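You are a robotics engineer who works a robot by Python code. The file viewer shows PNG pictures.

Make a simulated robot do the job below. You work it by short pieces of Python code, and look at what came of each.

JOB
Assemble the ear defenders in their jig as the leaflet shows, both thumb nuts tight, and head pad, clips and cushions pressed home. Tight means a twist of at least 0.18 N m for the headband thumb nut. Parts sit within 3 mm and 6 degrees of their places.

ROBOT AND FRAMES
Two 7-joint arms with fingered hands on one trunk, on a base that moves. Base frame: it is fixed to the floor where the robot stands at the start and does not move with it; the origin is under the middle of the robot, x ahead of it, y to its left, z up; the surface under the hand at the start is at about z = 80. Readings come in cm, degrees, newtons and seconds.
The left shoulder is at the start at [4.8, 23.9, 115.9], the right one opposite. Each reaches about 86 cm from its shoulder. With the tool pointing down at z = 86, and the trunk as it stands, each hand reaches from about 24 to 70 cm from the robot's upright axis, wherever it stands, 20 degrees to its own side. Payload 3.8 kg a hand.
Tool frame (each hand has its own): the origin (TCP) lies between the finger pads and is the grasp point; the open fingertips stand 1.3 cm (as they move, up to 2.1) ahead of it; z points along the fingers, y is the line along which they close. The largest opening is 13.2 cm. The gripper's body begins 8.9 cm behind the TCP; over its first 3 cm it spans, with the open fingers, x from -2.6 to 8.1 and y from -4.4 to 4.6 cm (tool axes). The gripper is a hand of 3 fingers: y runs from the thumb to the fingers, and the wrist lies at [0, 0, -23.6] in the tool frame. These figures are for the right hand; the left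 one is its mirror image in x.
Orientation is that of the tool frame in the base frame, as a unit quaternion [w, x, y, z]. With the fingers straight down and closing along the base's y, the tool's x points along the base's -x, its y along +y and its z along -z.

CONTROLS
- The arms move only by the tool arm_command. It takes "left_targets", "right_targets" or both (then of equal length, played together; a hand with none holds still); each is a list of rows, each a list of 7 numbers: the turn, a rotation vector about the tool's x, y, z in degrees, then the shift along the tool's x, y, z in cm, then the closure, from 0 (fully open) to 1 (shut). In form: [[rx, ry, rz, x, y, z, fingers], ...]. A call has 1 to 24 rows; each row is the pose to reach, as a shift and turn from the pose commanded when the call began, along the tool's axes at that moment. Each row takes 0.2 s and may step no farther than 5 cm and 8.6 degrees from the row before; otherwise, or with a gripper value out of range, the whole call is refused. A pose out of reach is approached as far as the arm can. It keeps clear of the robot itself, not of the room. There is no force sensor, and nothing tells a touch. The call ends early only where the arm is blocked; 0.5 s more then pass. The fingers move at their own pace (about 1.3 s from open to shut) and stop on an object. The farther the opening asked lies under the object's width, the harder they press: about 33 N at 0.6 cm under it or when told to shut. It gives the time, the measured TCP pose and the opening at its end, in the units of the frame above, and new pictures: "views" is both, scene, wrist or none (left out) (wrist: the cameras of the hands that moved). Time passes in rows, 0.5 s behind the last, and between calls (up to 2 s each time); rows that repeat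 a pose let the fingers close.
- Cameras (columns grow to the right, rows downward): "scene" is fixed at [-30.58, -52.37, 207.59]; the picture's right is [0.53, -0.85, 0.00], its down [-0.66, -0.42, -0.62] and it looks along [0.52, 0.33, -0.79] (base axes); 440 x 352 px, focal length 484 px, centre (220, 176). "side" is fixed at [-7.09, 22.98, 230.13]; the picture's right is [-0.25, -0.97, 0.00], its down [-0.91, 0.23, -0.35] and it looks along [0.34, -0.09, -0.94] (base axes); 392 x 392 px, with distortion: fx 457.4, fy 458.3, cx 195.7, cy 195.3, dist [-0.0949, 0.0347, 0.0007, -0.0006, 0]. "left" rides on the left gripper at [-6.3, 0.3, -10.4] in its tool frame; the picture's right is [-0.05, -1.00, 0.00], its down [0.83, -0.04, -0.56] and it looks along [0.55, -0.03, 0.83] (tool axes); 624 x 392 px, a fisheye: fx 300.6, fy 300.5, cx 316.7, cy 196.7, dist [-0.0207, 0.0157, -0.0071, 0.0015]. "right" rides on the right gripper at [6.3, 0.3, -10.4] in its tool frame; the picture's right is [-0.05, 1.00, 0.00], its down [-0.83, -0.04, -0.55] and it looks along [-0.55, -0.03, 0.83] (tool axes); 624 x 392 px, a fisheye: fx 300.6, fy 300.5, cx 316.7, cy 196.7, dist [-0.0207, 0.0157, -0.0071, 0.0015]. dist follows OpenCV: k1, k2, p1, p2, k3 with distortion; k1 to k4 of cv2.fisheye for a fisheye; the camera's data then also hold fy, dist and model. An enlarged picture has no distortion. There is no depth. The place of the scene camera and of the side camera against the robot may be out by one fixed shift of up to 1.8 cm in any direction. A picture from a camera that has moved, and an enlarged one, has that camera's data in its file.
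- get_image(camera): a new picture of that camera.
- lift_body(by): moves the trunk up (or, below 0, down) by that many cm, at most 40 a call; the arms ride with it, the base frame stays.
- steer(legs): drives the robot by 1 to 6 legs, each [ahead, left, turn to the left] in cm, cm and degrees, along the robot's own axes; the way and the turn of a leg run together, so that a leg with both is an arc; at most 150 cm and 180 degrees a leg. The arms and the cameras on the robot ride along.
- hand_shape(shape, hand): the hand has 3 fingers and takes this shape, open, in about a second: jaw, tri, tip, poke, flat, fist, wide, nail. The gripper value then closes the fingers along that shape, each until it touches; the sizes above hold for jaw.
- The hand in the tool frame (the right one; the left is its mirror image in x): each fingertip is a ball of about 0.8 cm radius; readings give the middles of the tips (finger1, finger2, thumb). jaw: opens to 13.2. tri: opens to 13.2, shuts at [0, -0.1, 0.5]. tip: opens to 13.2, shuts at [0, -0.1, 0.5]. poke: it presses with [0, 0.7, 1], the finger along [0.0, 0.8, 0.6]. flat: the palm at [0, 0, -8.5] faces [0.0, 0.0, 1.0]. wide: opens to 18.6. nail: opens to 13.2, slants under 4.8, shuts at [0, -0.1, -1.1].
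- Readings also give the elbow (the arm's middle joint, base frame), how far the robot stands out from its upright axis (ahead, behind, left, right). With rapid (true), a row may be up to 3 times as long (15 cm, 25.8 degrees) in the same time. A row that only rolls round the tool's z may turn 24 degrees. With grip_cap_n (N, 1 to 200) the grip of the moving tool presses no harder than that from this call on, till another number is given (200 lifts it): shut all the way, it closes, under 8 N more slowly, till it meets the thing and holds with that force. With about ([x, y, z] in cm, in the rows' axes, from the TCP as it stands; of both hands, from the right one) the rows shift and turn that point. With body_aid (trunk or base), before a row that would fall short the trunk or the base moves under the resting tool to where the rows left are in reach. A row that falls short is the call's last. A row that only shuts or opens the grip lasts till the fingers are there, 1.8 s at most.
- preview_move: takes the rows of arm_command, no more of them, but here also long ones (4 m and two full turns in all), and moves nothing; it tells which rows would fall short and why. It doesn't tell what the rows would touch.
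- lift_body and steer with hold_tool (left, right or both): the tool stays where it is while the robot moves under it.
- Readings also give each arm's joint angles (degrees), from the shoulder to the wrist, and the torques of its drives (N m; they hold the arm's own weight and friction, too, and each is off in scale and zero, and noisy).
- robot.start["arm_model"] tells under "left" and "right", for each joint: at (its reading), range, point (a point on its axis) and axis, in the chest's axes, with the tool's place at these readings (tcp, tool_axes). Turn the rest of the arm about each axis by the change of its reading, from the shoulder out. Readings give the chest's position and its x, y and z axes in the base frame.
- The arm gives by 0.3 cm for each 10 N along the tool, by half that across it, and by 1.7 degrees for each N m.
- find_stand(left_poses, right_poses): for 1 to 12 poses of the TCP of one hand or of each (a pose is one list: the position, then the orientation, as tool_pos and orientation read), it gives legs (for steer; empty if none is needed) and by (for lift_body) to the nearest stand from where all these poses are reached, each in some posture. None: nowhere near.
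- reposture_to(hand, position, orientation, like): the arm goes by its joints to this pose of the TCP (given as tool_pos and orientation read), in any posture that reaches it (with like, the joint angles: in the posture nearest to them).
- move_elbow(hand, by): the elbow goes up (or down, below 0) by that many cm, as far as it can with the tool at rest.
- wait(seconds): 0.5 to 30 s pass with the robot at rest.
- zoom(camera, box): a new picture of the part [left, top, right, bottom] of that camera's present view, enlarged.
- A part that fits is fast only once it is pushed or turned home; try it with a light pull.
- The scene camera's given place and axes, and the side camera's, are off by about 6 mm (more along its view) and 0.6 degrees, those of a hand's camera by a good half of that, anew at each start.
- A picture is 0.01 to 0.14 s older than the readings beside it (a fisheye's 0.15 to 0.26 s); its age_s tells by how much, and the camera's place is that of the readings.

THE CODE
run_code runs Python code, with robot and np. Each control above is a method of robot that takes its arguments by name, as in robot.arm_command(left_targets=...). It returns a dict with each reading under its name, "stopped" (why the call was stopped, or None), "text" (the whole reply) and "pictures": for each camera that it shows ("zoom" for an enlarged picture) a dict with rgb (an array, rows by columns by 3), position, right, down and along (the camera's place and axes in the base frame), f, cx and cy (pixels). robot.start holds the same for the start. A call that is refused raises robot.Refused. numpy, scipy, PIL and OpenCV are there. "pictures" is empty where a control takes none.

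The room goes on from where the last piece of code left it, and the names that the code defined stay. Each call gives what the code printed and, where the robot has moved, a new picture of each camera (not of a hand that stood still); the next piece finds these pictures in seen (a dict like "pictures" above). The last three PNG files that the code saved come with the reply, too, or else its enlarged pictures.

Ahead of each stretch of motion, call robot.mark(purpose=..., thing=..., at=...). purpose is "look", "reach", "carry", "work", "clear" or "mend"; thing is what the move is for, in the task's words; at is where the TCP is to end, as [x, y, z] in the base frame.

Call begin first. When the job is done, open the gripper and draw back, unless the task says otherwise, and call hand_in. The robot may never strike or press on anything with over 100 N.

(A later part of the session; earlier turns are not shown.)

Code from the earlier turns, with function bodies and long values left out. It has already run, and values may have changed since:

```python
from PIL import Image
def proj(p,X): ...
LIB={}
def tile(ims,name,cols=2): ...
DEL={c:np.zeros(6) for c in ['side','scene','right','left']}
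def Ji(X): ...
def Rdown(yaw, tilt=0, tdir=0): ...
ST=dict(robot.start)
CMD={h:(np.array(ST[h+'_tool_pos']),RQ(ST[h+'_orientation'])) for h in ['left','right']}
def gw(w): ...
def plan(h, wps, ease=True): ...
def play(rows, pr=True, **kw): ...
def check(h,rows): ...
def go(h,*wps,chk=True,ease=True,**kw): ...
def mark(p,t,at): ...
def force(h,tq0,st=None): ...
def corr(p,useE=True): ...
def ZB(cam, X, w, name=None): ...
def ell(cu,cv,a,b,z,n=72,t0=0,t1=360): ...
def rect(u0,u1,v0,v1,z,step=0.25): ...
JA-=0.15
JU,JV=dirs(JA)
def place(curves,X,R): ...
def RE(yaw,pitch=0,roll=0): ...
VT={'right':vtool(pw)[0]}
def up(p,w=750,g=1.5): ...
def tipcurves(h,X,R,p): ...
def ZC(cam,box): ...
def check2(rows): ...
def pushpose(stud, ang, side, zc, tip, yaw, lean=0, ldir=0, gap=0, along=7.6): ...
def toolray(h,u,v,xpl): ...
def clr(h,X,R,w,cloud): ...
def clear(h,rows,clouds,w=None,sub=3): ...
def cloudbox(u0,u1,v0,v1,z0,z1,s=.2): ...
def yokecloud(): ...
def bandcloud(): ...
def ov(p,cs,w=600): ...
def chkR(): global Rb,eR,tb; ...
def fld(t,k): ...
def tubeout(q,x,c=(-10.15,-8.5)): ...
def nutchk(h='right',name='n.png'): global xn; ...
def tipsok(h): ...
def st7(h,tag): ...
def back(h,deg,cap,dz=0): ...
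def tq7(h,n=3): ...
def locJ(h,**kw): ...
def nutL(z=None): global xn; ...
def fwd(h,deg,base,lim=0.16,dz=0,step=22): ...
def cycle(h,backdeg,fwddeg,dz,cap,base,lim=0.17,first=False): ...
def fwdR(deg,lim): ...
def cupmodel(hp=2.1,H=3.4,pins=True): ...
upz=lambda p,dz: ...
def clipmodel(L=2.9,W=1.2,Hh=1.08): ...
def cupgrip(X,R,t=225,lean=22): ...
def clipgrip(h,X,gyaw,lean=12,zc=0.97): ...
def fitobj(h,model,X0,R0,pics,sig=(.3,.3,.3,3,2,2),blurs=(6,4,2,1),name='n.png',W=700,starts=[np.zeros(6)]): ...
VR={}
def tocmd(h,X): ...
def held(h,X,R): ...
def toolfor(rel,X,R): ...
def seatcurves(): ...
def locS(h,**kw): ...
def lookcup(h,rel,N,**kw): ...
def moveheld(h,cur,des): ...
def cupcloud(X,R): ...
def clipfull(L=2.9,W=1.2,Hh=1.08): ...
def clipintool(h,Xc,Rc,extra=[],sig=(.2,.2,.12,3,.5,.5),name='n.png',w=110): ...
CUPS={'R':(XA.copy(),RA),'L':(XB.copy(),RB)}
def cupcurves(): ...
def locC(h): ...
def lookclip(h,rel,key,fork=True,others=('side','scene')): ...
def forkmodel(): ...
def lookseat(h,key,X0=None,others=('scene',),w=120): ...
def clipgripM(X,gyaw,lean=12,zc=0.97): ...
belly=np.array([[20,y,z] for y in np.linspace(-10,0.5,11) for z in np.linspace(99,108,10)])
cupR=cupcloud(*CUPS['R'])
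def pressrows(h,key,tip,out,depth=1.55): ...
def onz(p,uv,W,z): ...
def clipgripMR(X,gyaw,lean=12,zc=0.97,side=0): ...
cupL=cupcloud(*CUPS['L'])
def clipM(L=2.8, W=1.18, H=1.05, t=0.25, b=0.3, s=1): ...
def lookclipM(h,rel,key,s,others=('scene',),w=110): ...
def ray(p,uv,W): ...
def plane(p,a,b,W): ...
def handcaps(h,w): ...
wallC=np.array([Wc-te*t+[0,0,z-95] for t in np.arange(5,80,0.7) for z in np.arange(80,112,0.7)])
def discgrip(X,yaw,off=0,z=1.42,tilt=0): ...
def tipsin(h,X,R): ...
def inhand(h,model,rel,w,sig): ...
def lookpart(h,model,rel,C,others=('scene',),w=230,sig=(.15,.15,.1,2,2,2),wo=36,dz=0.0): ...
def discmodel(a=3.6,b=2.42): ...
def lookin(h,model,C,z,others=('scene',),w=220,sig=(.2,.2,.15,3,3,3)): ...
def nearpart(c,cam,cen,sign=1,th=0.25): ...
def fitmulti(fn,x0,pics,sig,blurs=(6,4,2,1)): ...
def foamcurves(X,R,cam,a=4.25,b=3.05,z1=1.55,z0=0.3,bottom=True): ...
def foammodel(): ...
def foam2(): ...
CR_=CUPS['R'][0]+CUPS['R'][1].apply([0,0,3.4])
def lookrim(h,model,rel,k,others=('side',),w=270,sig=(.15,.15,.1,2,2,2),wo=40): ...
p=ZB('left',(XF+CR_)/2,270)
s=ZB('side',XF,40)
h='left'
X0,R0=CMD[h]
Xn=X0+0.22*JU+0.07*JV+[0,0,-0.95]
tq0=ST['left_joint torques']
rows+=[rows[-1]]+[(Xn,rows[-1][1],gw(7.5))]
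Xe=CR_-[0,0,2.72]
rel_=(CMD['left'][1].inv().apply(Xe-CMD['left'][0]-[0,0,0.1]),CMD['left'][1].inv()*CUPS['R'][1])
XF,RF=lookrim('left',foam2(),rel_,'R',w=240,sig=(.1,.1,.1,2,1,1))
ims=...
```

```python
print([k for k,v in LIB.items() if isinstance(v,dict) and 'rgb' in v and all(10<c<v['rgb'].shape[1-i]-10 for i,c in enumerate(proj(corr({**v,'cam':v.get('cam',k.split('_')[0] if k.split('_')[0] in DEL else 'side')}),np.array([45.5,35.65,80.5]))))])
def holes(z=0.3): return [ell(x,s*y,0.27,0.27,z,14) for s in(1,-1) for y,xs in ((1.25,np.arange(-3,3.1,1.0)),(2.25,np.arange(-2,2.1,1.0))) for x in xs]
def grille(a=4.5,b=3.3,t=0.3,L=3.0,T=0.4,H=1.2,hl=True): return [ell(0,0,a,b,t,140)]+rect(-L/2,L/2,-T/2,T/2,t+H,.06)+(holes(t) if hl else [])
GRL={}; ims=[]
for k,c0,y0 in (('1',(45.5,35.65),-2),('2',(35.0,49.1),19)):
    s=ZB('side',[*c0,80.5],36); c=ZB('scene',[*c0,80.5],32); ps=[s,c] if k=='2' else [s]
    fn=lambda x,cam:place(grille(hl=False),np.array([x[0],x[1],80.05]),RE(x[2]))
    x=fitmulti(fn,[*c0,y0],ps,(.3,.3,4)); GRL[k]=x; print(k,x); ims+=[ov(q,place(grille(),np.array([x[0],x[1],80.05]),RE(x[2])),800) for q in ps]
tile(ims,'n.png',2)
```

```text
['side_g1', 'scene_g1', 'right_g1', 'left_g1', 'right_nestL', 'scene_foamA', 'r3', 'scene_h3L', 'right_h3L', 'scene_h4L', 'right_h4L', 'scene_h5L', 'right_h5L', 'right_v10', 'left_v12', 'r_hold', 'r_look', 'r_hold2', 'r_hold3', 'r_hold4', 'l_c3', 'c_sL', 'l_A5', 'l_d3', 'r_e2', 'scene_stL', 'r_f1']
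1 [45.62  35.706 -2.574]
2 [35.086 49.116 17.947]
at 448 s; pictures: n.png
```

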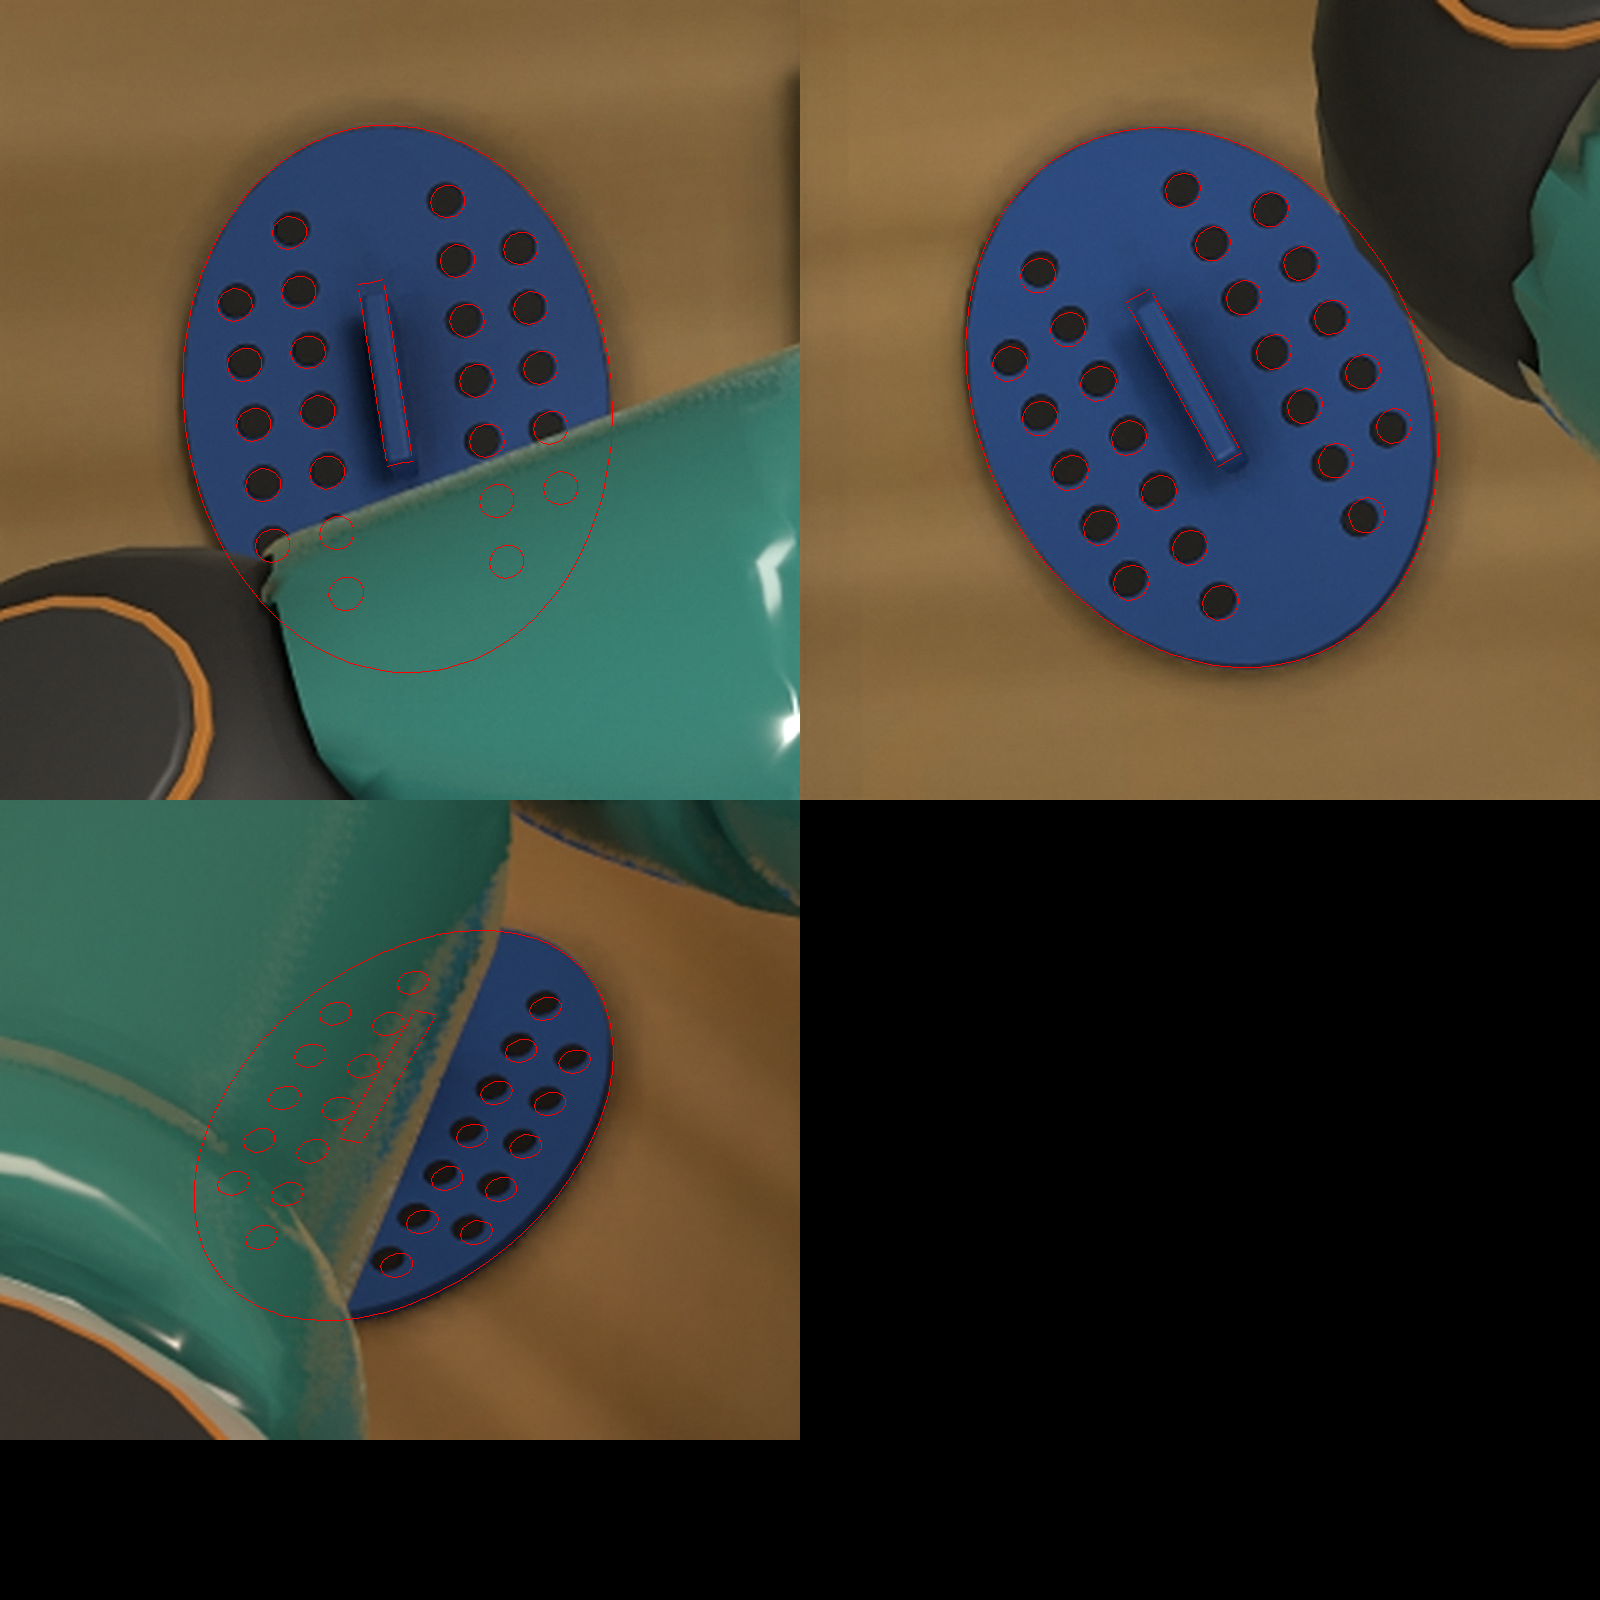

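```python
def holes(z=0.3): return [ell(x,s*y,0.29,0.29,z,16) for s in(1,-1) for y,xs in ((1.25,np.arange(-3,3.1,1.0)),(2.25,np.arange(-2,2.1,1.0))) for x in xs]
def tabbox(L=2.8,T=0.4,H=1.0,t=0.3): return rect(-L/2,L/2,-T/2,T/2,t+H,.06)+rect(-L/2,L/2,-T/2,T/2,t,.06)
ims=[]
for k in ('scene_g1','left_g1','right_g1'):
    q=LIB[k]; q['cam']=k.split('_')[0]; x=GRL['1']; X=np.array([x[0],x[1],80.05]); R=RE(x[2])
    X,R=fitobj('none',[ell(0,0,4.47,3.27,0.3,140)]+holes(),X,R,[q],sig=(.3,.3,.02,2,.1,.1),name=None)
    im=ov(q,place(tabbox(),X,R),1800); u,v=proj(corr(q),X+[0,0,0.8])*1800/q['rgb'].shape[1]; im=im if isinstance(im,Image.Image) else Image.fromarray(im); ims.append(im.crop((u-320,v-320,u+320,v+320)))
tile(ims,'n.png',3)
```

```text
score 1515 at [45.688 35.807 80.052] J [ 2.931 21.76  80.052] ypr [-3.166  0.005 -0.082]
score 1269 at [45.6   35.695 80.005] J [ 2.864 21.636 80.005] ypr [-3.109  0.067  0.19 ]
score 1436 at [45.642 35.81  80.046] J [ 2.886 21.755 80.046] ypr [-3.23  -0.024 -0.247]
at 448 s; pictures: n.png
```

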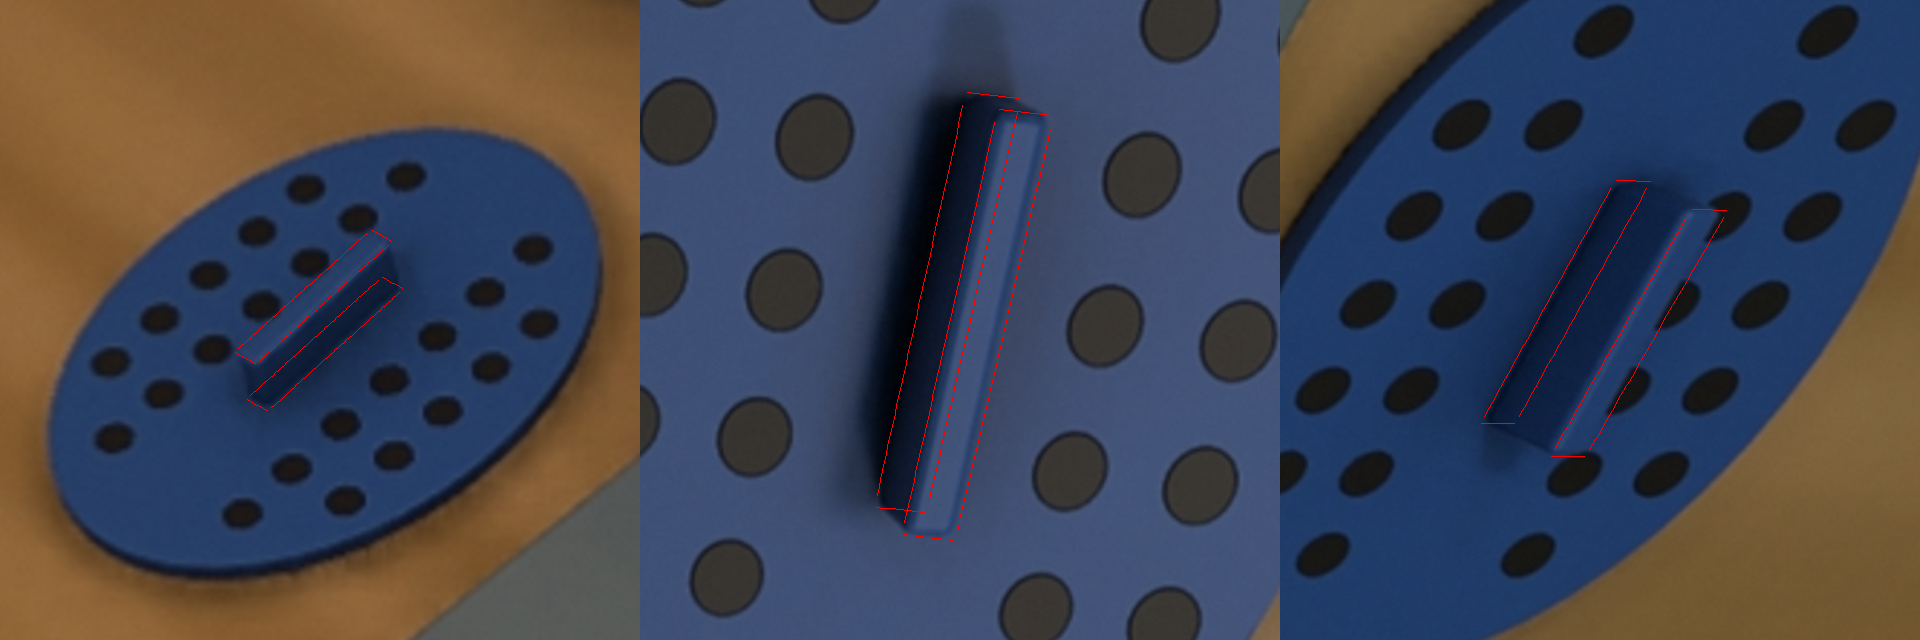

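```python
import inspect
pS=robot.get_image(camera='scene')['pictures']['scene']; pD=robot.get_image(camera='side')['pictures']['side']
from PIL import Image
a=Image.fromarray(pS['rgb']).resize((990,792),Image.LANCZOS); b=Image.fromarray(pD['rgb']).resize((792,792),Image.LANCZOS)
im=Image.new('RGB',(1782,792)); im.paste(a,(0,0)); im.paste(b,(990,0)); im.save('m.png')
print(ST['left_fingertips'],ST['right_fingertips'])
```

```text
[[-1.22, 4.47, 0.5], [1.17, 4.49, 0.54], [-0.03, -4.55, 0.38]] [[1.24, 6.55, 0.54], [-1.22, 6.44, 0.45], [-0.06, -6.83, 0.45]]
at 448 s; pictures: m.png
```

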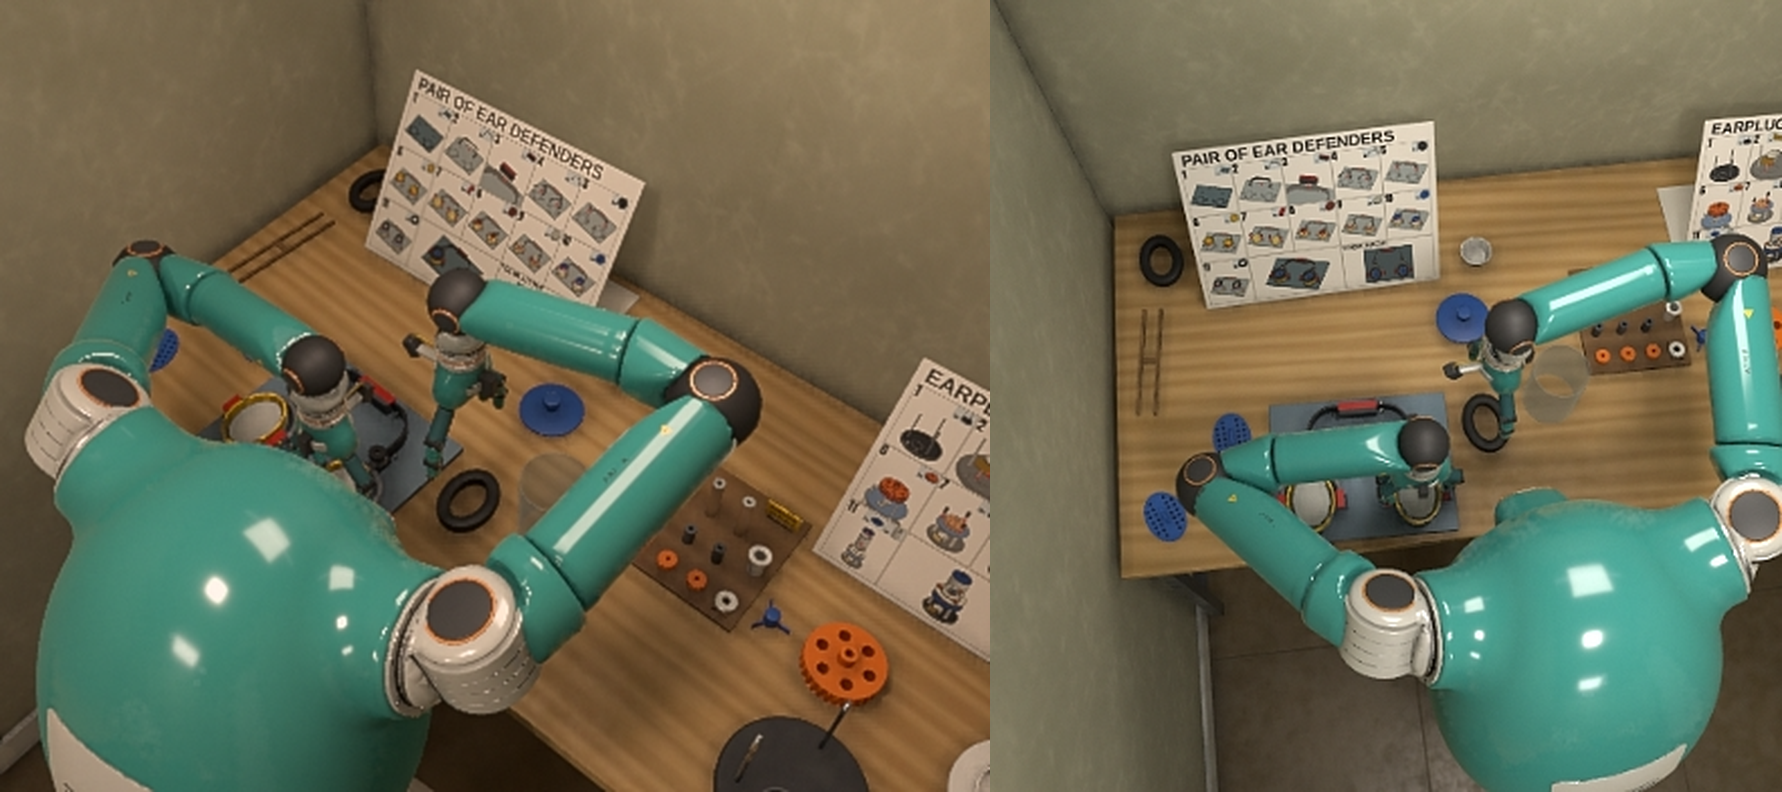

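```python
ims=[]
for box in ([178,88,218,128],[172,112,212,152],[96,126,136,166],[132,114,172,154]):
    p=ZC('side',box); ims.append(up(p,490,1.2))
for box in ([136,228,182,274],[188,226,234,272]):
    p=ZC('side',box); ims.append(up(p,490,1.2))
p=robot.get_image(camera='left')['pictures']['left']; ims.append(up(p,490,1.2))
p=robot.get_image(camera='right')['pictures']['right']; ims.append(up(p,490,1.2))
tile(ims,'m.png',4)
print(list(LIB.keys()))
```

```text
['side_pins', 'scene_pins', 'right_pins', 'left_pins', 'side_g1', 'scene_g1', 'right_g1', 'left_g1', 'side_g2', 'scene_g2', 'right_g2', 'left_g2', 'side_n1', 'scene_n1', 'right_n1', 'side_n2', 'scene_n2', 'right_n2', 'side_o1', 'scene_o1', 'right_o1', 'side_hb', 'right_hb', 'side_pad', 'scene_pad', 'right_pad', 'left_pad', 'side_nestL', 'scene_nestL', 'right_nestL', 'left_nestL', 'side_nestR', 'scene_nestR', 'right_nestR', 'left_nestR', 'side_yokeA', 'scene_yokeA', 'right_yokeA', 'side_yokeB', 'scene_yokeB', 'right_yokeB', 'side_cupA', 'scene_cupA', 'right_cupA', 'side_cupB', 'scene_cupB', 'right_cupB', 'side_disc', 'scene_disc', 'right_disc', 'side_foamA', 'scene_foamA', 'left_foamA', 'side_cushA', 'right_cushA', 'scene_cushA', 'l1_wide', 'left_v1', 'left_v2', 'left_v3', 'left_v4', 'l1_tips', 'l2', 'l2w', 'r2', 's2', 'left_v5', 'left_v6', 'left_v7', 'l3w', 'r3', 's3', 'c3', 'side_h3L', 'scene_h3L', 'right_h3L', 'side_h3R', 'scene_h3R', 'right_h3R', 'l3z', 'side_h4L', 'scene_h4L', 'right_h4L', 'side_h4R', 'scene_h4R', 'right_h4R', 'l5', 'l5b', 'l6', 'l7', 'side_p8', 'scene_p8', 'right_p8', 'left_p8', 'side_h5L', 'scene_h5L', 'right_h5L', 'side_h5R', 'scene_h5R', 'right_h5R', 'l8b', 'side_p9', 'scene_p9', 'right_p9', 'left_p9', 'side_h6L', 'side_h6R', 'side_p10', 'scene_p10', 'right_p10', 'left_p10', 'sc_a', 'l_a',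 'sc_b', 'l_b', 'right_v8', 'right_v9', 'right_v10', 'left_v11', 'left_v12', 'side_v13', 'side_y2A', 'scene_y2A', 'right_y2A', 'side_y2B', 'scene_y2B', 'right_y2B', 'r_tube', 's_tube', 'l_tube', 'r_yB', 'r_yB2', 'r_yB3', 'r_hold', 'l_yA', 'r_look', 's_look', 'left_v14', 'left_v15', 'right_v16', 'right_v17', 'l_n2', 'l_yA2', 'r_hold2', 'sc_hold', 's_hold', 'scene_v18', 'l_yA3', 'r_hold3', 'r_hold4', 'r_b1', 'r_b1w', 'r_b1l', 'l_c1', 'l_c2', 'l_c3', 'l_sL', 'l_sR', 's_sL', 'c_sL', 'r_b2', 'r_b2w', 'r_b2l', 'r_b2z', 'l_A4', 'l_A5', 'l_A5b', 'l_A5c', 'l_A6', 'l_d1', 'l_d2', 'l_d3', 's_d', 'r_e1', 'r_e2', 'r_e3', 'side_stL', 'scene_stL', 'left_stL', 'right_stL', 'side_stR', 'scene_stR', 'right_stR', 'l_nut', 'r_f1', 'r_f2', 'r_f3', 's_g1', 'c_g1', 'r_g1', 'l_g1', 'm1', 'm2', 'm3', 'm4', 'm5', 'cA_sc', 'cA_si', 'cB_sc', 'cB_si', 'clip1', 'clip2', 'clip3', 'clip4']
at 448 s; pictures: m.png
```

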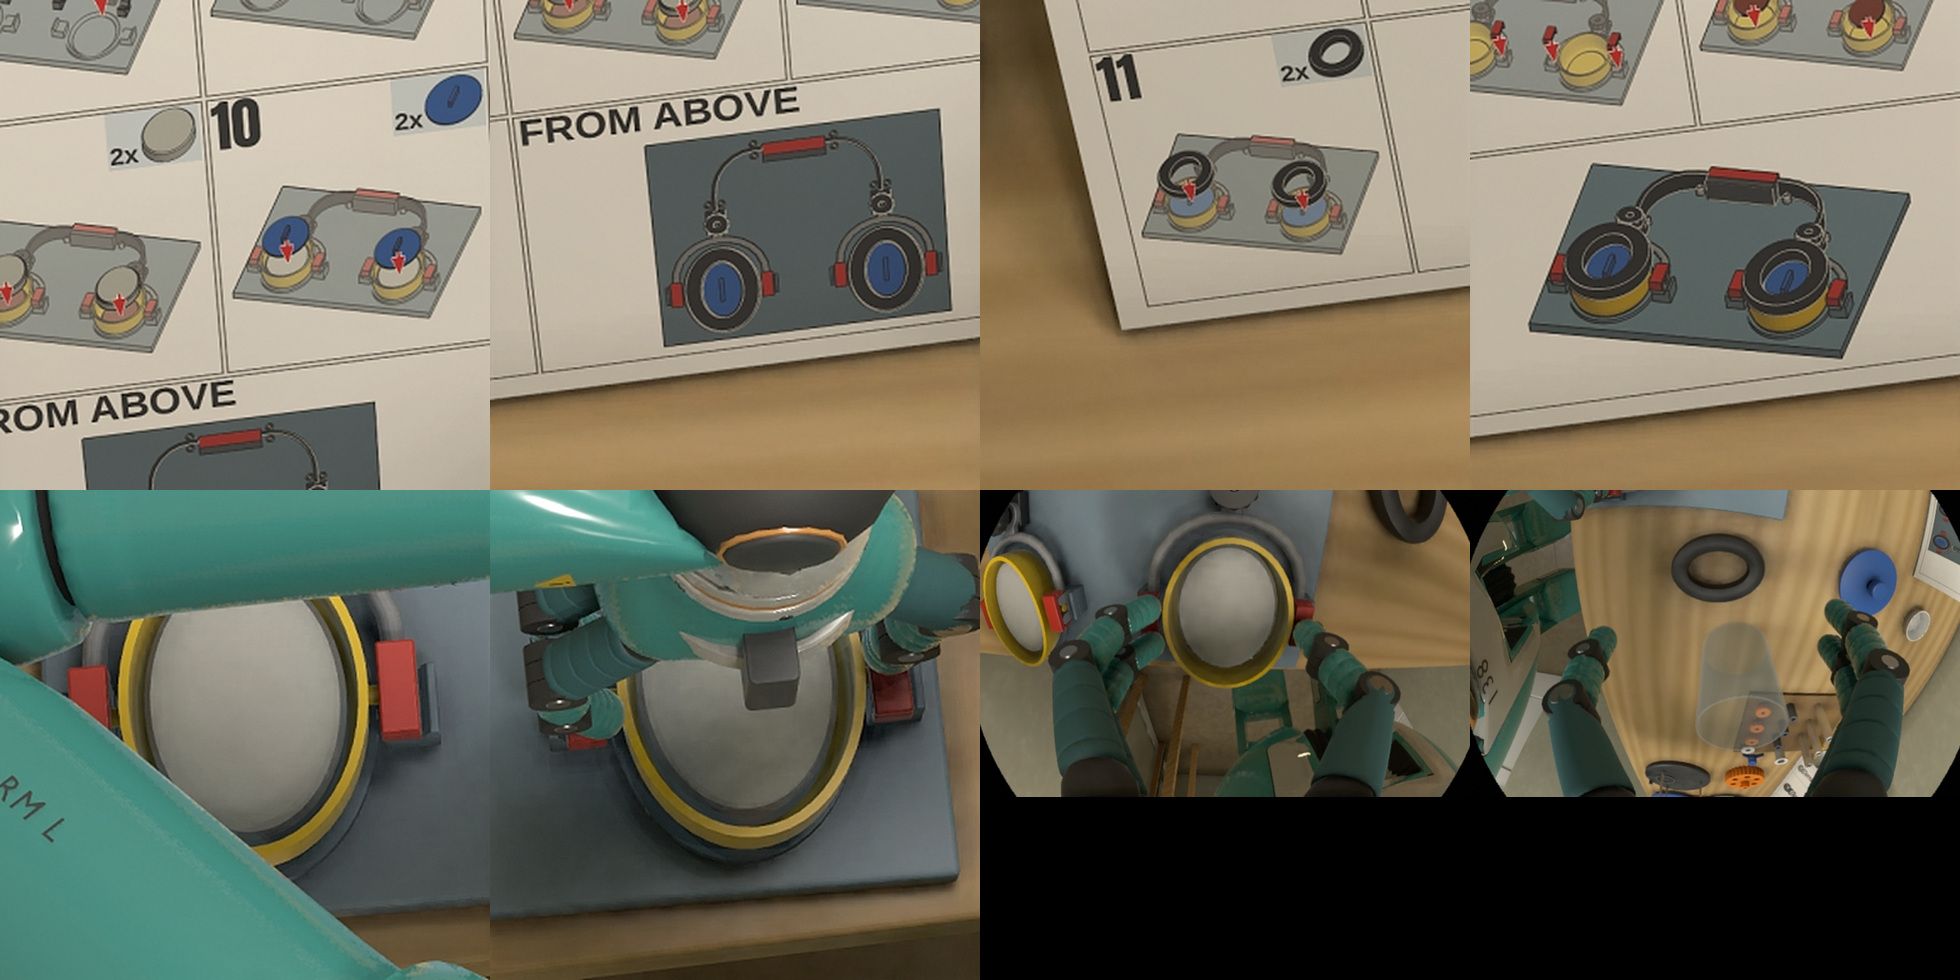

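```python
gm=[ell(0,0,4.47,3.27,0.3,140)]+holes()
gmt=gm+rect(-1.4,1.4,-0.2,0.2,1.3,.06)
G1=np.array([45.65,35.78,80.05]); RG1=RE(-3.1)
Xh=G1+[0,0,0.3+1.35+2.2]
X0=CMD['left'][0]; print(X0,CMD['left'][1].as_euler('ZYX',degrees=True))
rows=plan('left',[(X0+[0.8,0.6,3.2],None,None,3.0,2),([34,18,90],Rdown(-7),gw(2.2),4.4,5),([44.6,34.2,88.6],Rdown(-3.1),None,4.4,3),(Xh,None,None,3.0)])
check('left',rows)
clear('left',rows,{'cupL':cupL,'cupR':cupR,'belly':belly,'wall':wallC},w=7.4)
for r in rows: print(np.round(r[0],1),round(r[2],2))
```

```text
[27.833  8.134 86.26 ] [171.787   0.    180.   ]
11 rows; every row is in reach
{'cupL': (np.float64(3.44), 'cap', 0, 'row', 5.0), 'cupR': (np.float64(0.73), 'cap', 10, 'row', 0.3), 'belly': (np.float64(6.92), 'cap', 15, 'row', 0.3), 'wall': (np.float64(14.14), 'cap', 8, 'row', 11.0)}
[28.2  8.4 87.9] 0.43
[29.7 10.6 89.6] 0.83
[31.8 14.1 89.8] 0.83
[33.9 17.6 89.9] 0.83
[36.  21.1 89.7] 0.83
[38.3 24.5 89.4] 0.83
[40.5 27.9 89.1] 0.83
[42.7 31.4 88.8] 0.83
[44.7 34.3 87.7] 0.83
[45.4 35.3 85.2] 0.83
[45.6 35.8 83.9] 0.83
at 448 s; pictures: scene, side
```

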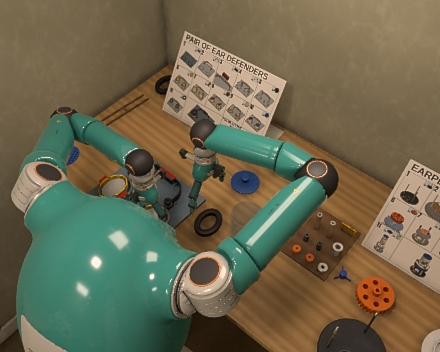

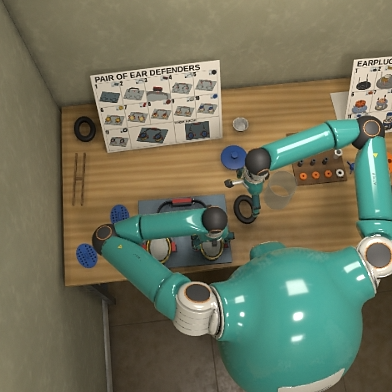

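```python
mark('reach','first grille (by its tab)',G1+[0,0,1.7])
r=play({'left':rows})
p=ZB('left',G1+[0,0,0.5],240); ps=ZB('side',G1,40); pc=ZB('scene',G1,44)
X,R=fitobj('left',gmt,G1,RG1,[p],sig=(.3,.3,.2,3,1,1),name=None); tipsin('left',X,R)
tile([ov(p,place(gmt,X,R)+tipcurves('left',VT['left'],VR['left'],p),950),up(p,950)],'m.png',2)
tile([ov(ps,place(gmt,X,R),700),ov(pc,place(gmt,X,R),700)],'n.png',2)
```

```text
t=450.6 left at [45.39 35.89 83.77] d=[-0.26  0.11 -0.13] dR=[-0.003 -0.115 -0.108] w=2.2 elbow=[19.07, 48.46, 112.82] v=29.8
   q=[55.5, 82.5, -48.4, 100.8, -95.1, 79.7, -61.8] tq=[9.04, 10.18, 6.63, 0.56, -0.06, -0.1, -0.1]
   tips=[[-1.19, 2.0, 0.67], [1.29, 1.97, 0.49], [0.0, -2.0, 0.36]]
score 1327 at [45.544 35.664 79.865] J [ 2.814 21.595 79.865] ypr [-2.885  1.407 -0.104]
  in tool [-0.138 -0.297  3.968] tool vs cmd [-0.231  0.194 -0.067]
  tips [array([0.98, 2.29, 3.33]), array([-1.5 ,  2.27,  3.44]), array([-0.24, -1.7 ,  3.6 ])]
at 451 s; pictures: scene, left, side, m.png, n.png
```

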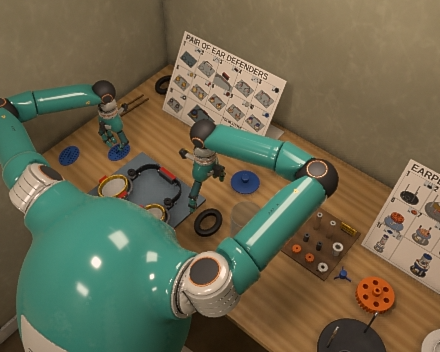

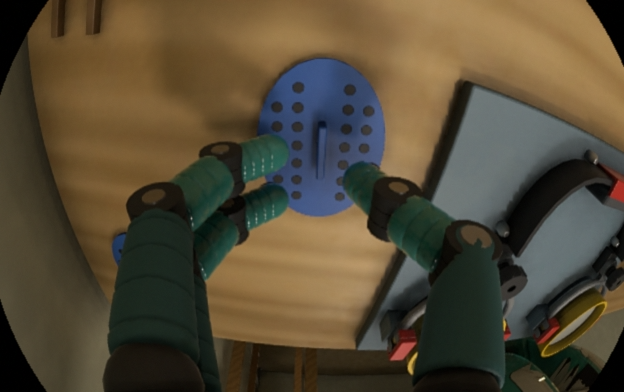

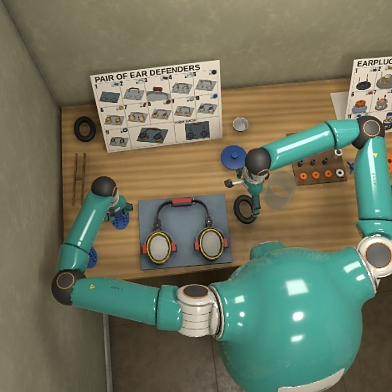

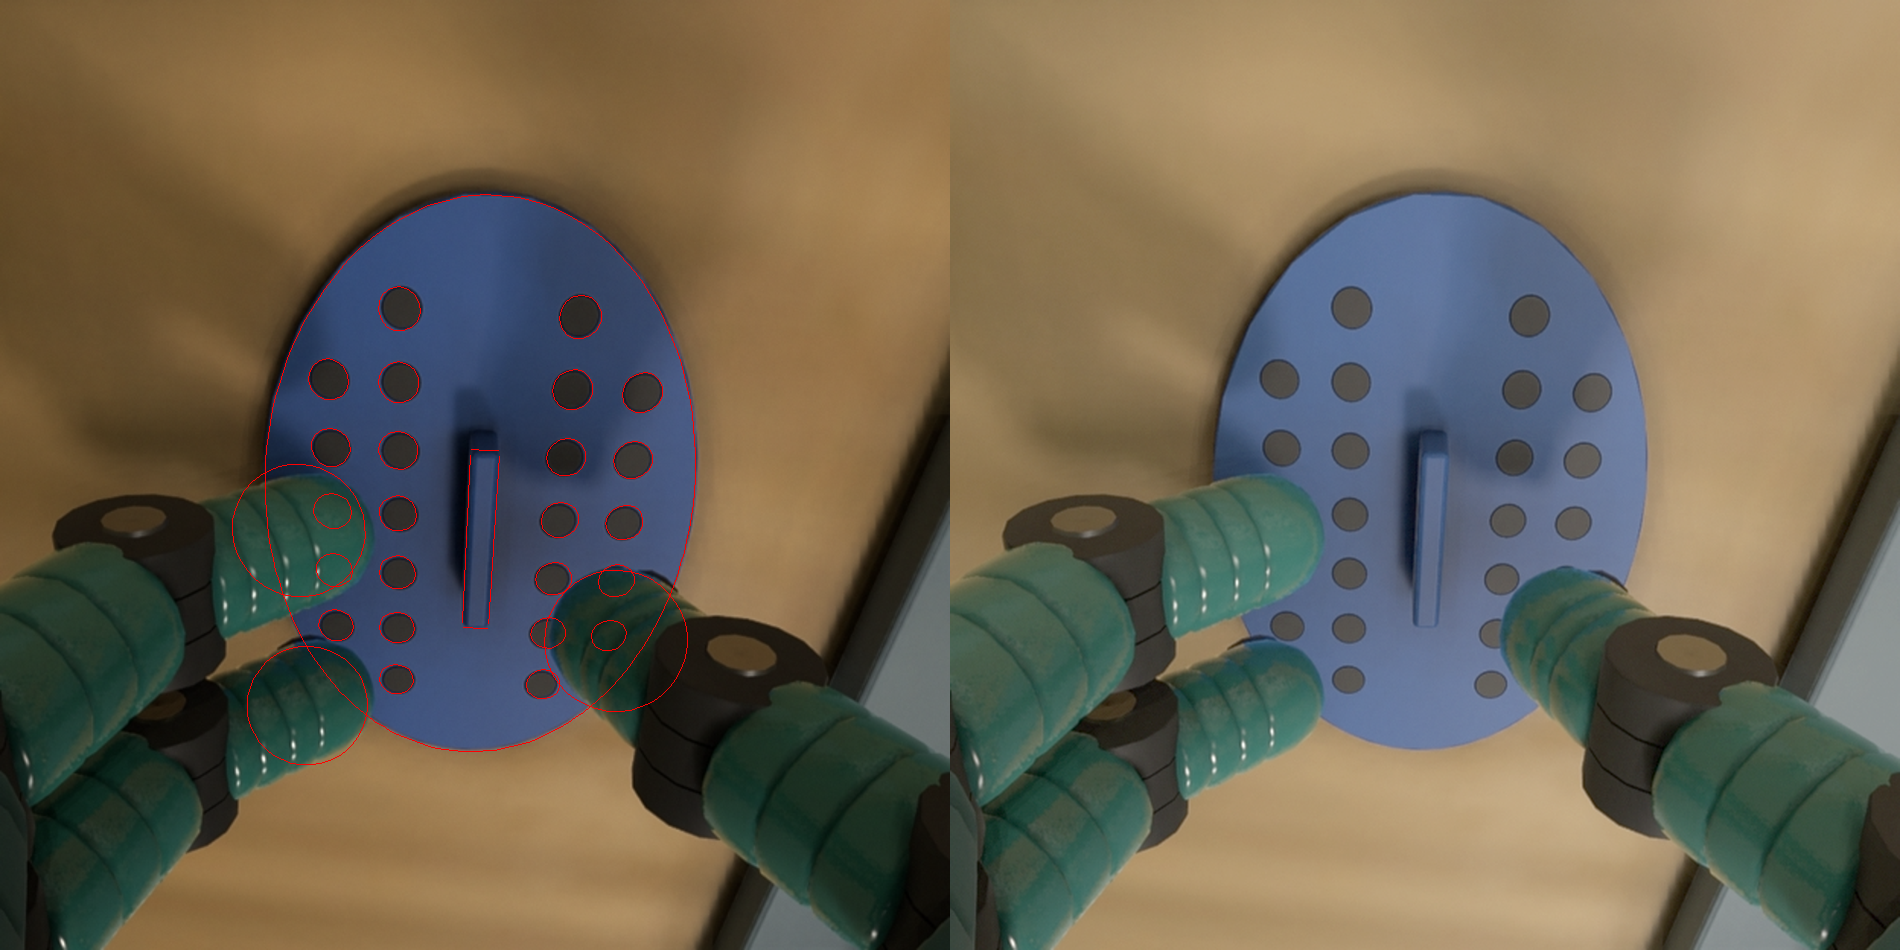

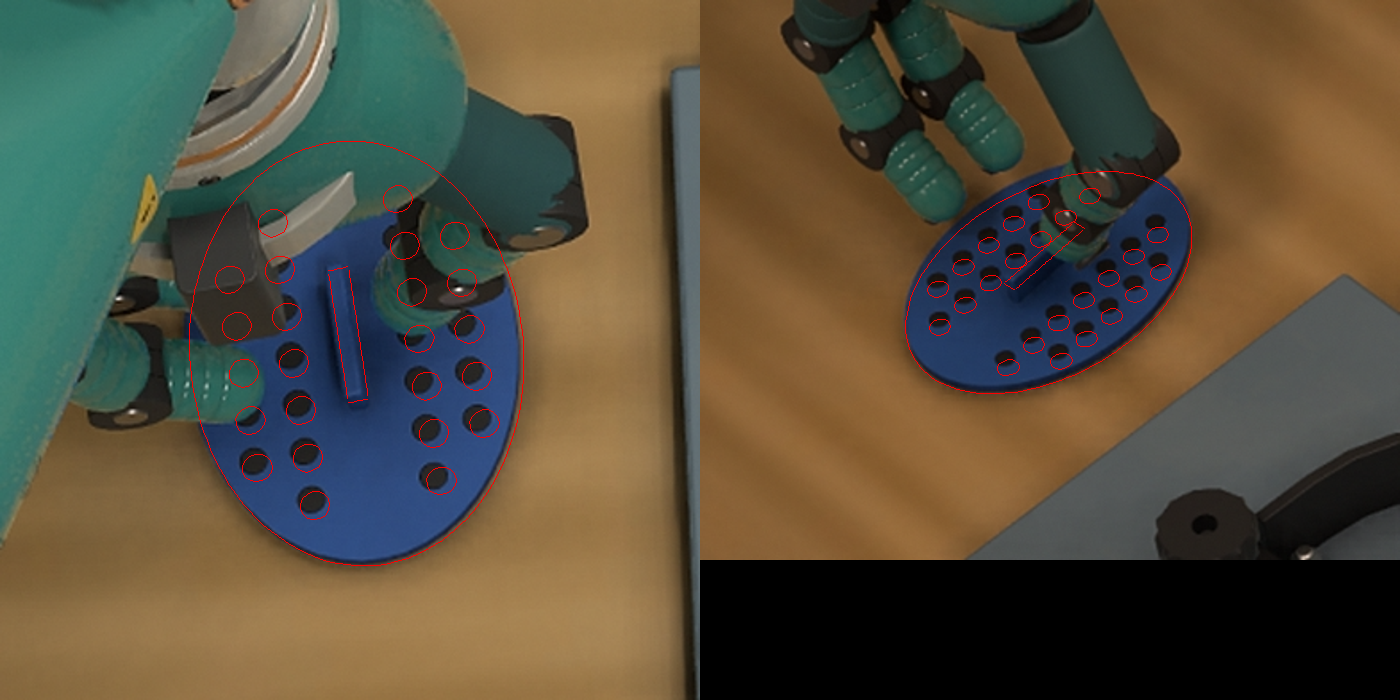

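```python
G1v=X.copy(); tq0=list(ST['left_joint torques'])
X0,R0=CMD['left']
Xg=X0+np.array([0.2,-0.29,-2.1])
r=go('left',(Xg,Rdown(-2.9),gw(1.4),1.0),chk=False)
print('force',force('left',tq0))
p=ZB('left',G1v+[0,0,0.5],260); pc=ZB('scene',G1+[0,0,1],30); ps=ZB('side',G1+[0,0,1],26)
X,R=fitobj('left',gmt,G1v,RG1,[p],sig=(.2,.2,.2,2,1,1),name=None); tipsin('left',X,R)
tile([ov(p,place(gmt,X,R)+tipcurves('left',VT['left'],VR['left'],p),950),up(p,950)],'m.png',2)
tile([up(ps,800),up(pc,800)],'n.png',2)
```

```text
t=451.6 left at [45.75 35.41 81.77] d=[-0.1  -0.08 -0.03] dR=[ 0.112 -0.117  0.036] w=1.48 elbow=[19.33, 48.62, 111.8] v=30.0
   q=[54.9, 80.1, -49.5, 99.3, -97.1, 78.5, -61.1] tq=[9.22, 9.4, 5.91, 0.22, -0.02, 0.0, -0.13]
   tips=[[-1.22, 1.46, 0.47], [1.27, 1.55, 0.48], [0.05, -1.46, 0.38]]
force [-0.257  0.379  0.973 -0.084 -0.144  0.03 ]
score 1020 at [45.577 35.568 79.967] J [ 2.862 21.506 79.967] ypr [-2.791  1.418  0.562]
  in tool [ 0.254 -0.031  2.015] tool vs cmd [-0.017  0.098  0.182]
  tips [array([1.44, 1.5 , 1.56]), array([-1.05,  1.6 ,  1.49]), array([ 0.16, -1.41,  1.66])]
at 452 s; pictures: scene, left, side, m.png, n.png
```

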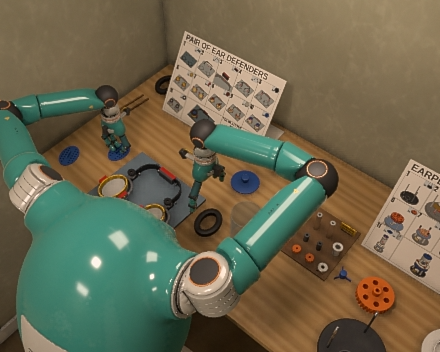

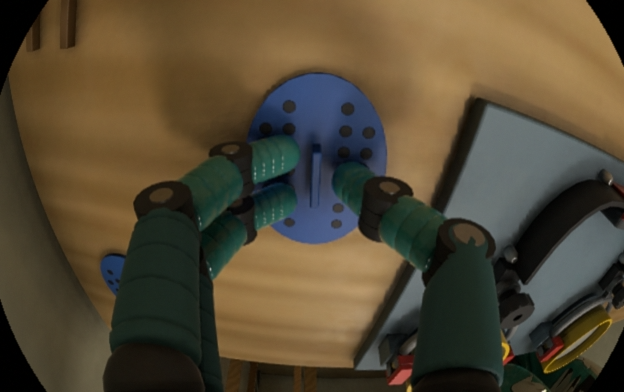

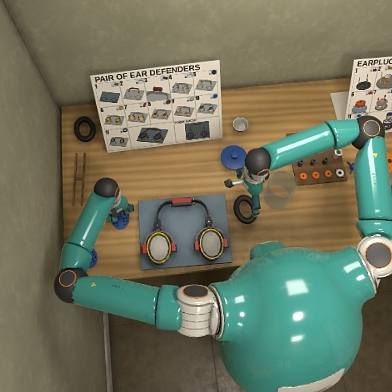

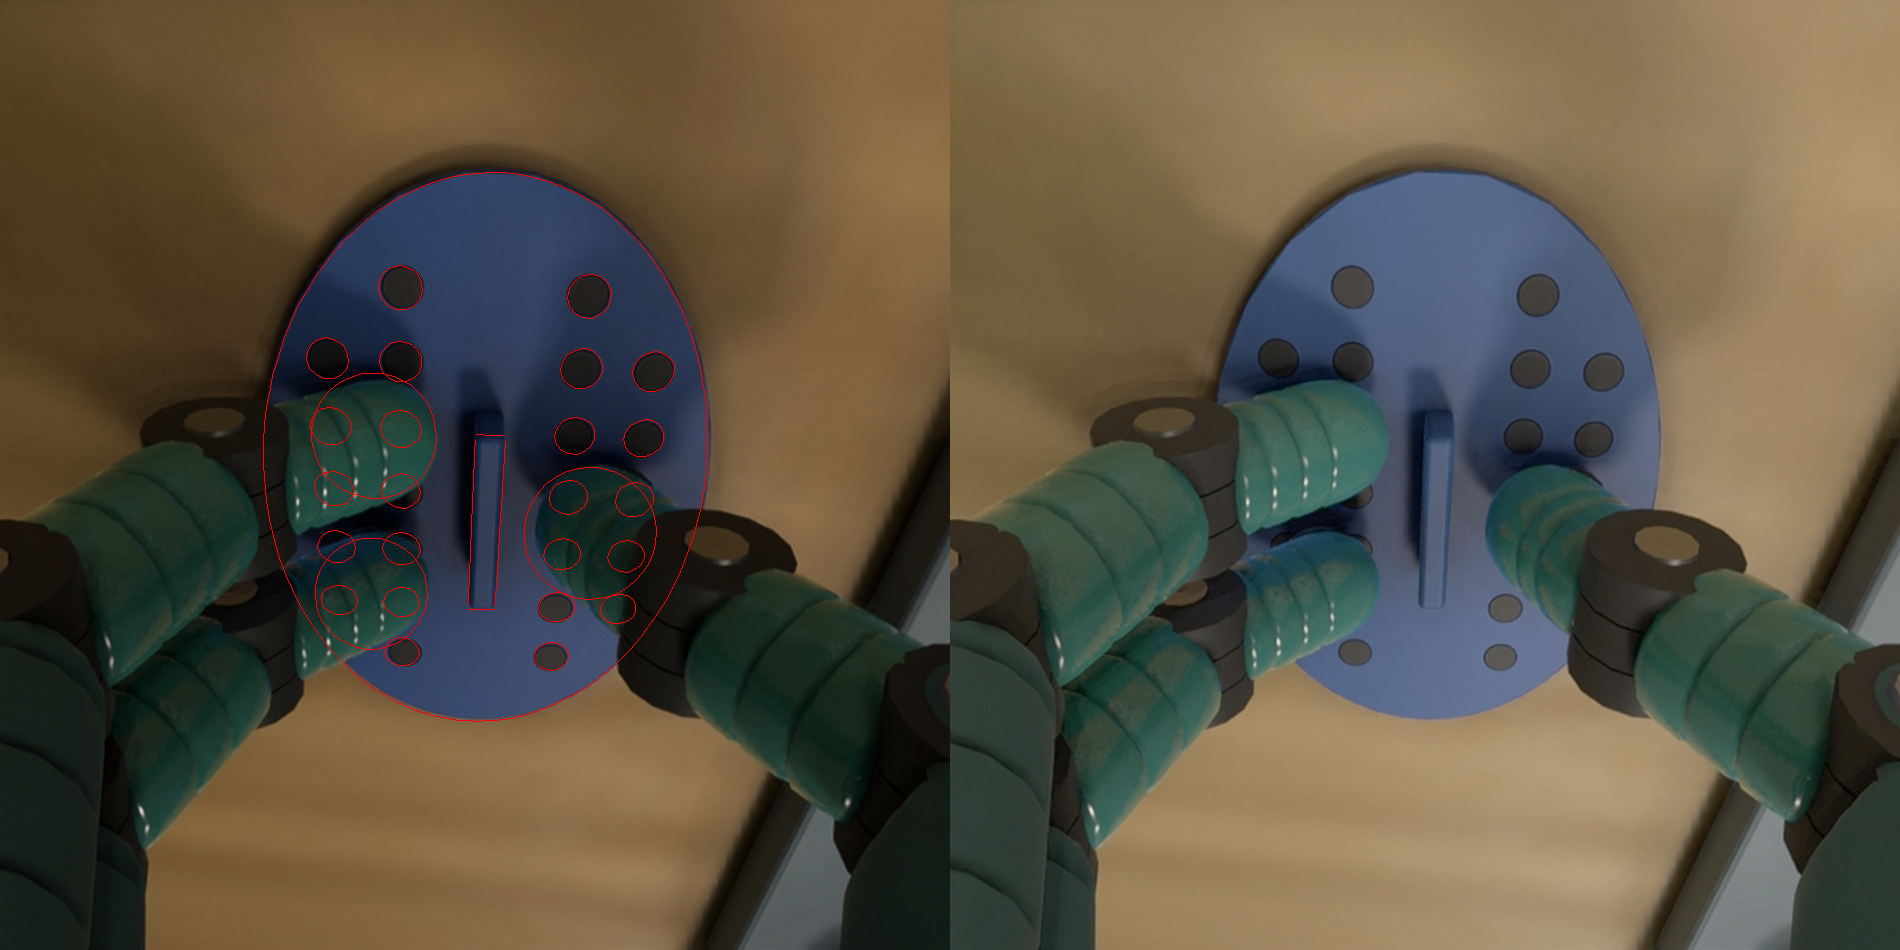

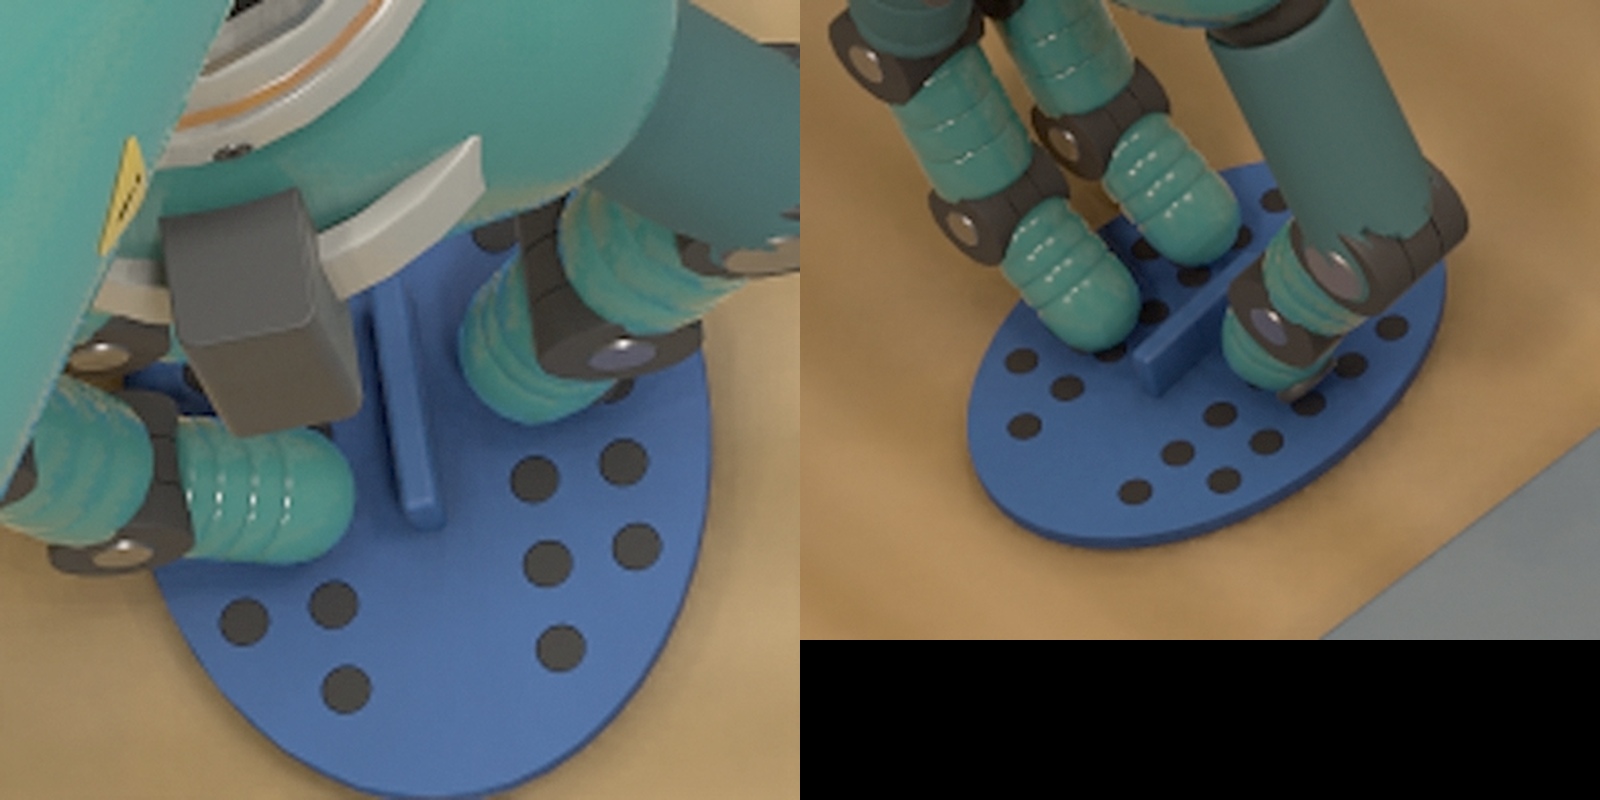

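```python
def relray(p,uv,W,model,X0,R0,sig=(.3,.3,.01,1,.01,.01)):
    X,R=fitobj('none',model,X0,R0,[p],sig=sig,name=None,blurs=(8,6,4,2))
    q=corr(p); a=onz(p,uv,W,80)-q['position']; return R.inv().apply(q['position']-X),R.inv().apply(a/np.linalg.norm(a)),ov(p,place(model,X,R),800)
def tri(rays):
    A=sum(np.eye(3)-np.outer(d,d) for o,d in rays); b=sum((np.eye(3)-np.outer(d,d))@o for o,d in rays); x=np.linalg.solve(A,b)
    return x,[round(float(np.linalg.norm(np.cross(x-o,d))),2) for o,d in rays]
r1=relray(pc,(287,297),800,gmt,G1,RG1); r2=relray(ps,(287,492),800,gmt,G1,RG1)
q=corr(p); a=onz(p,(373,592),950,80)-q['position']; r3=(R.inv().apply(q['position']-X),R.inv().apply(a/np.linalg.norm(a)))
print('finger2',tri([r1[:2],r2[:2]]),tri([r1[:2],r2[:2],r3]))
r1b=relray(pc,(388,208),800,gmt,G1,RG1); a=onz(p,(378,440),950,80)-q['position']; r3b=(R.inv().apply(q['position']-X),R.inv().apply(a/np.linalg.norm(a)))
print('finger1',tri([r1b[:2],r3b]))
tile([r1[2],r2[2]],'m.png',2)
```

```text
score 1130 at [45.695 35.806 80.051] J [ 2.939 21.761 80.051] ypr [-3.238  0.003  0.001]
score 853 at [45.67  35.726 80.048] J [ 2.928 21.678 80.048] ypr [-3.205  0.001 -0.   ]
finger2 (array([-1.03 ,  1.401,  1.511]), [0.02, 0.02]) (array([-1.011,  1.479,  1.462]), [0.03, 0.08, 0.11])
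score 1130 at [45.695 35.806 80.051] J [ 2.939 21.761 80.051] ypr [-3.238  0.003  0.001]
finger1 (array([1.355, 1.456, 1.458]), [0.02, 0.02])
at 452 s; pictures: m.png
```

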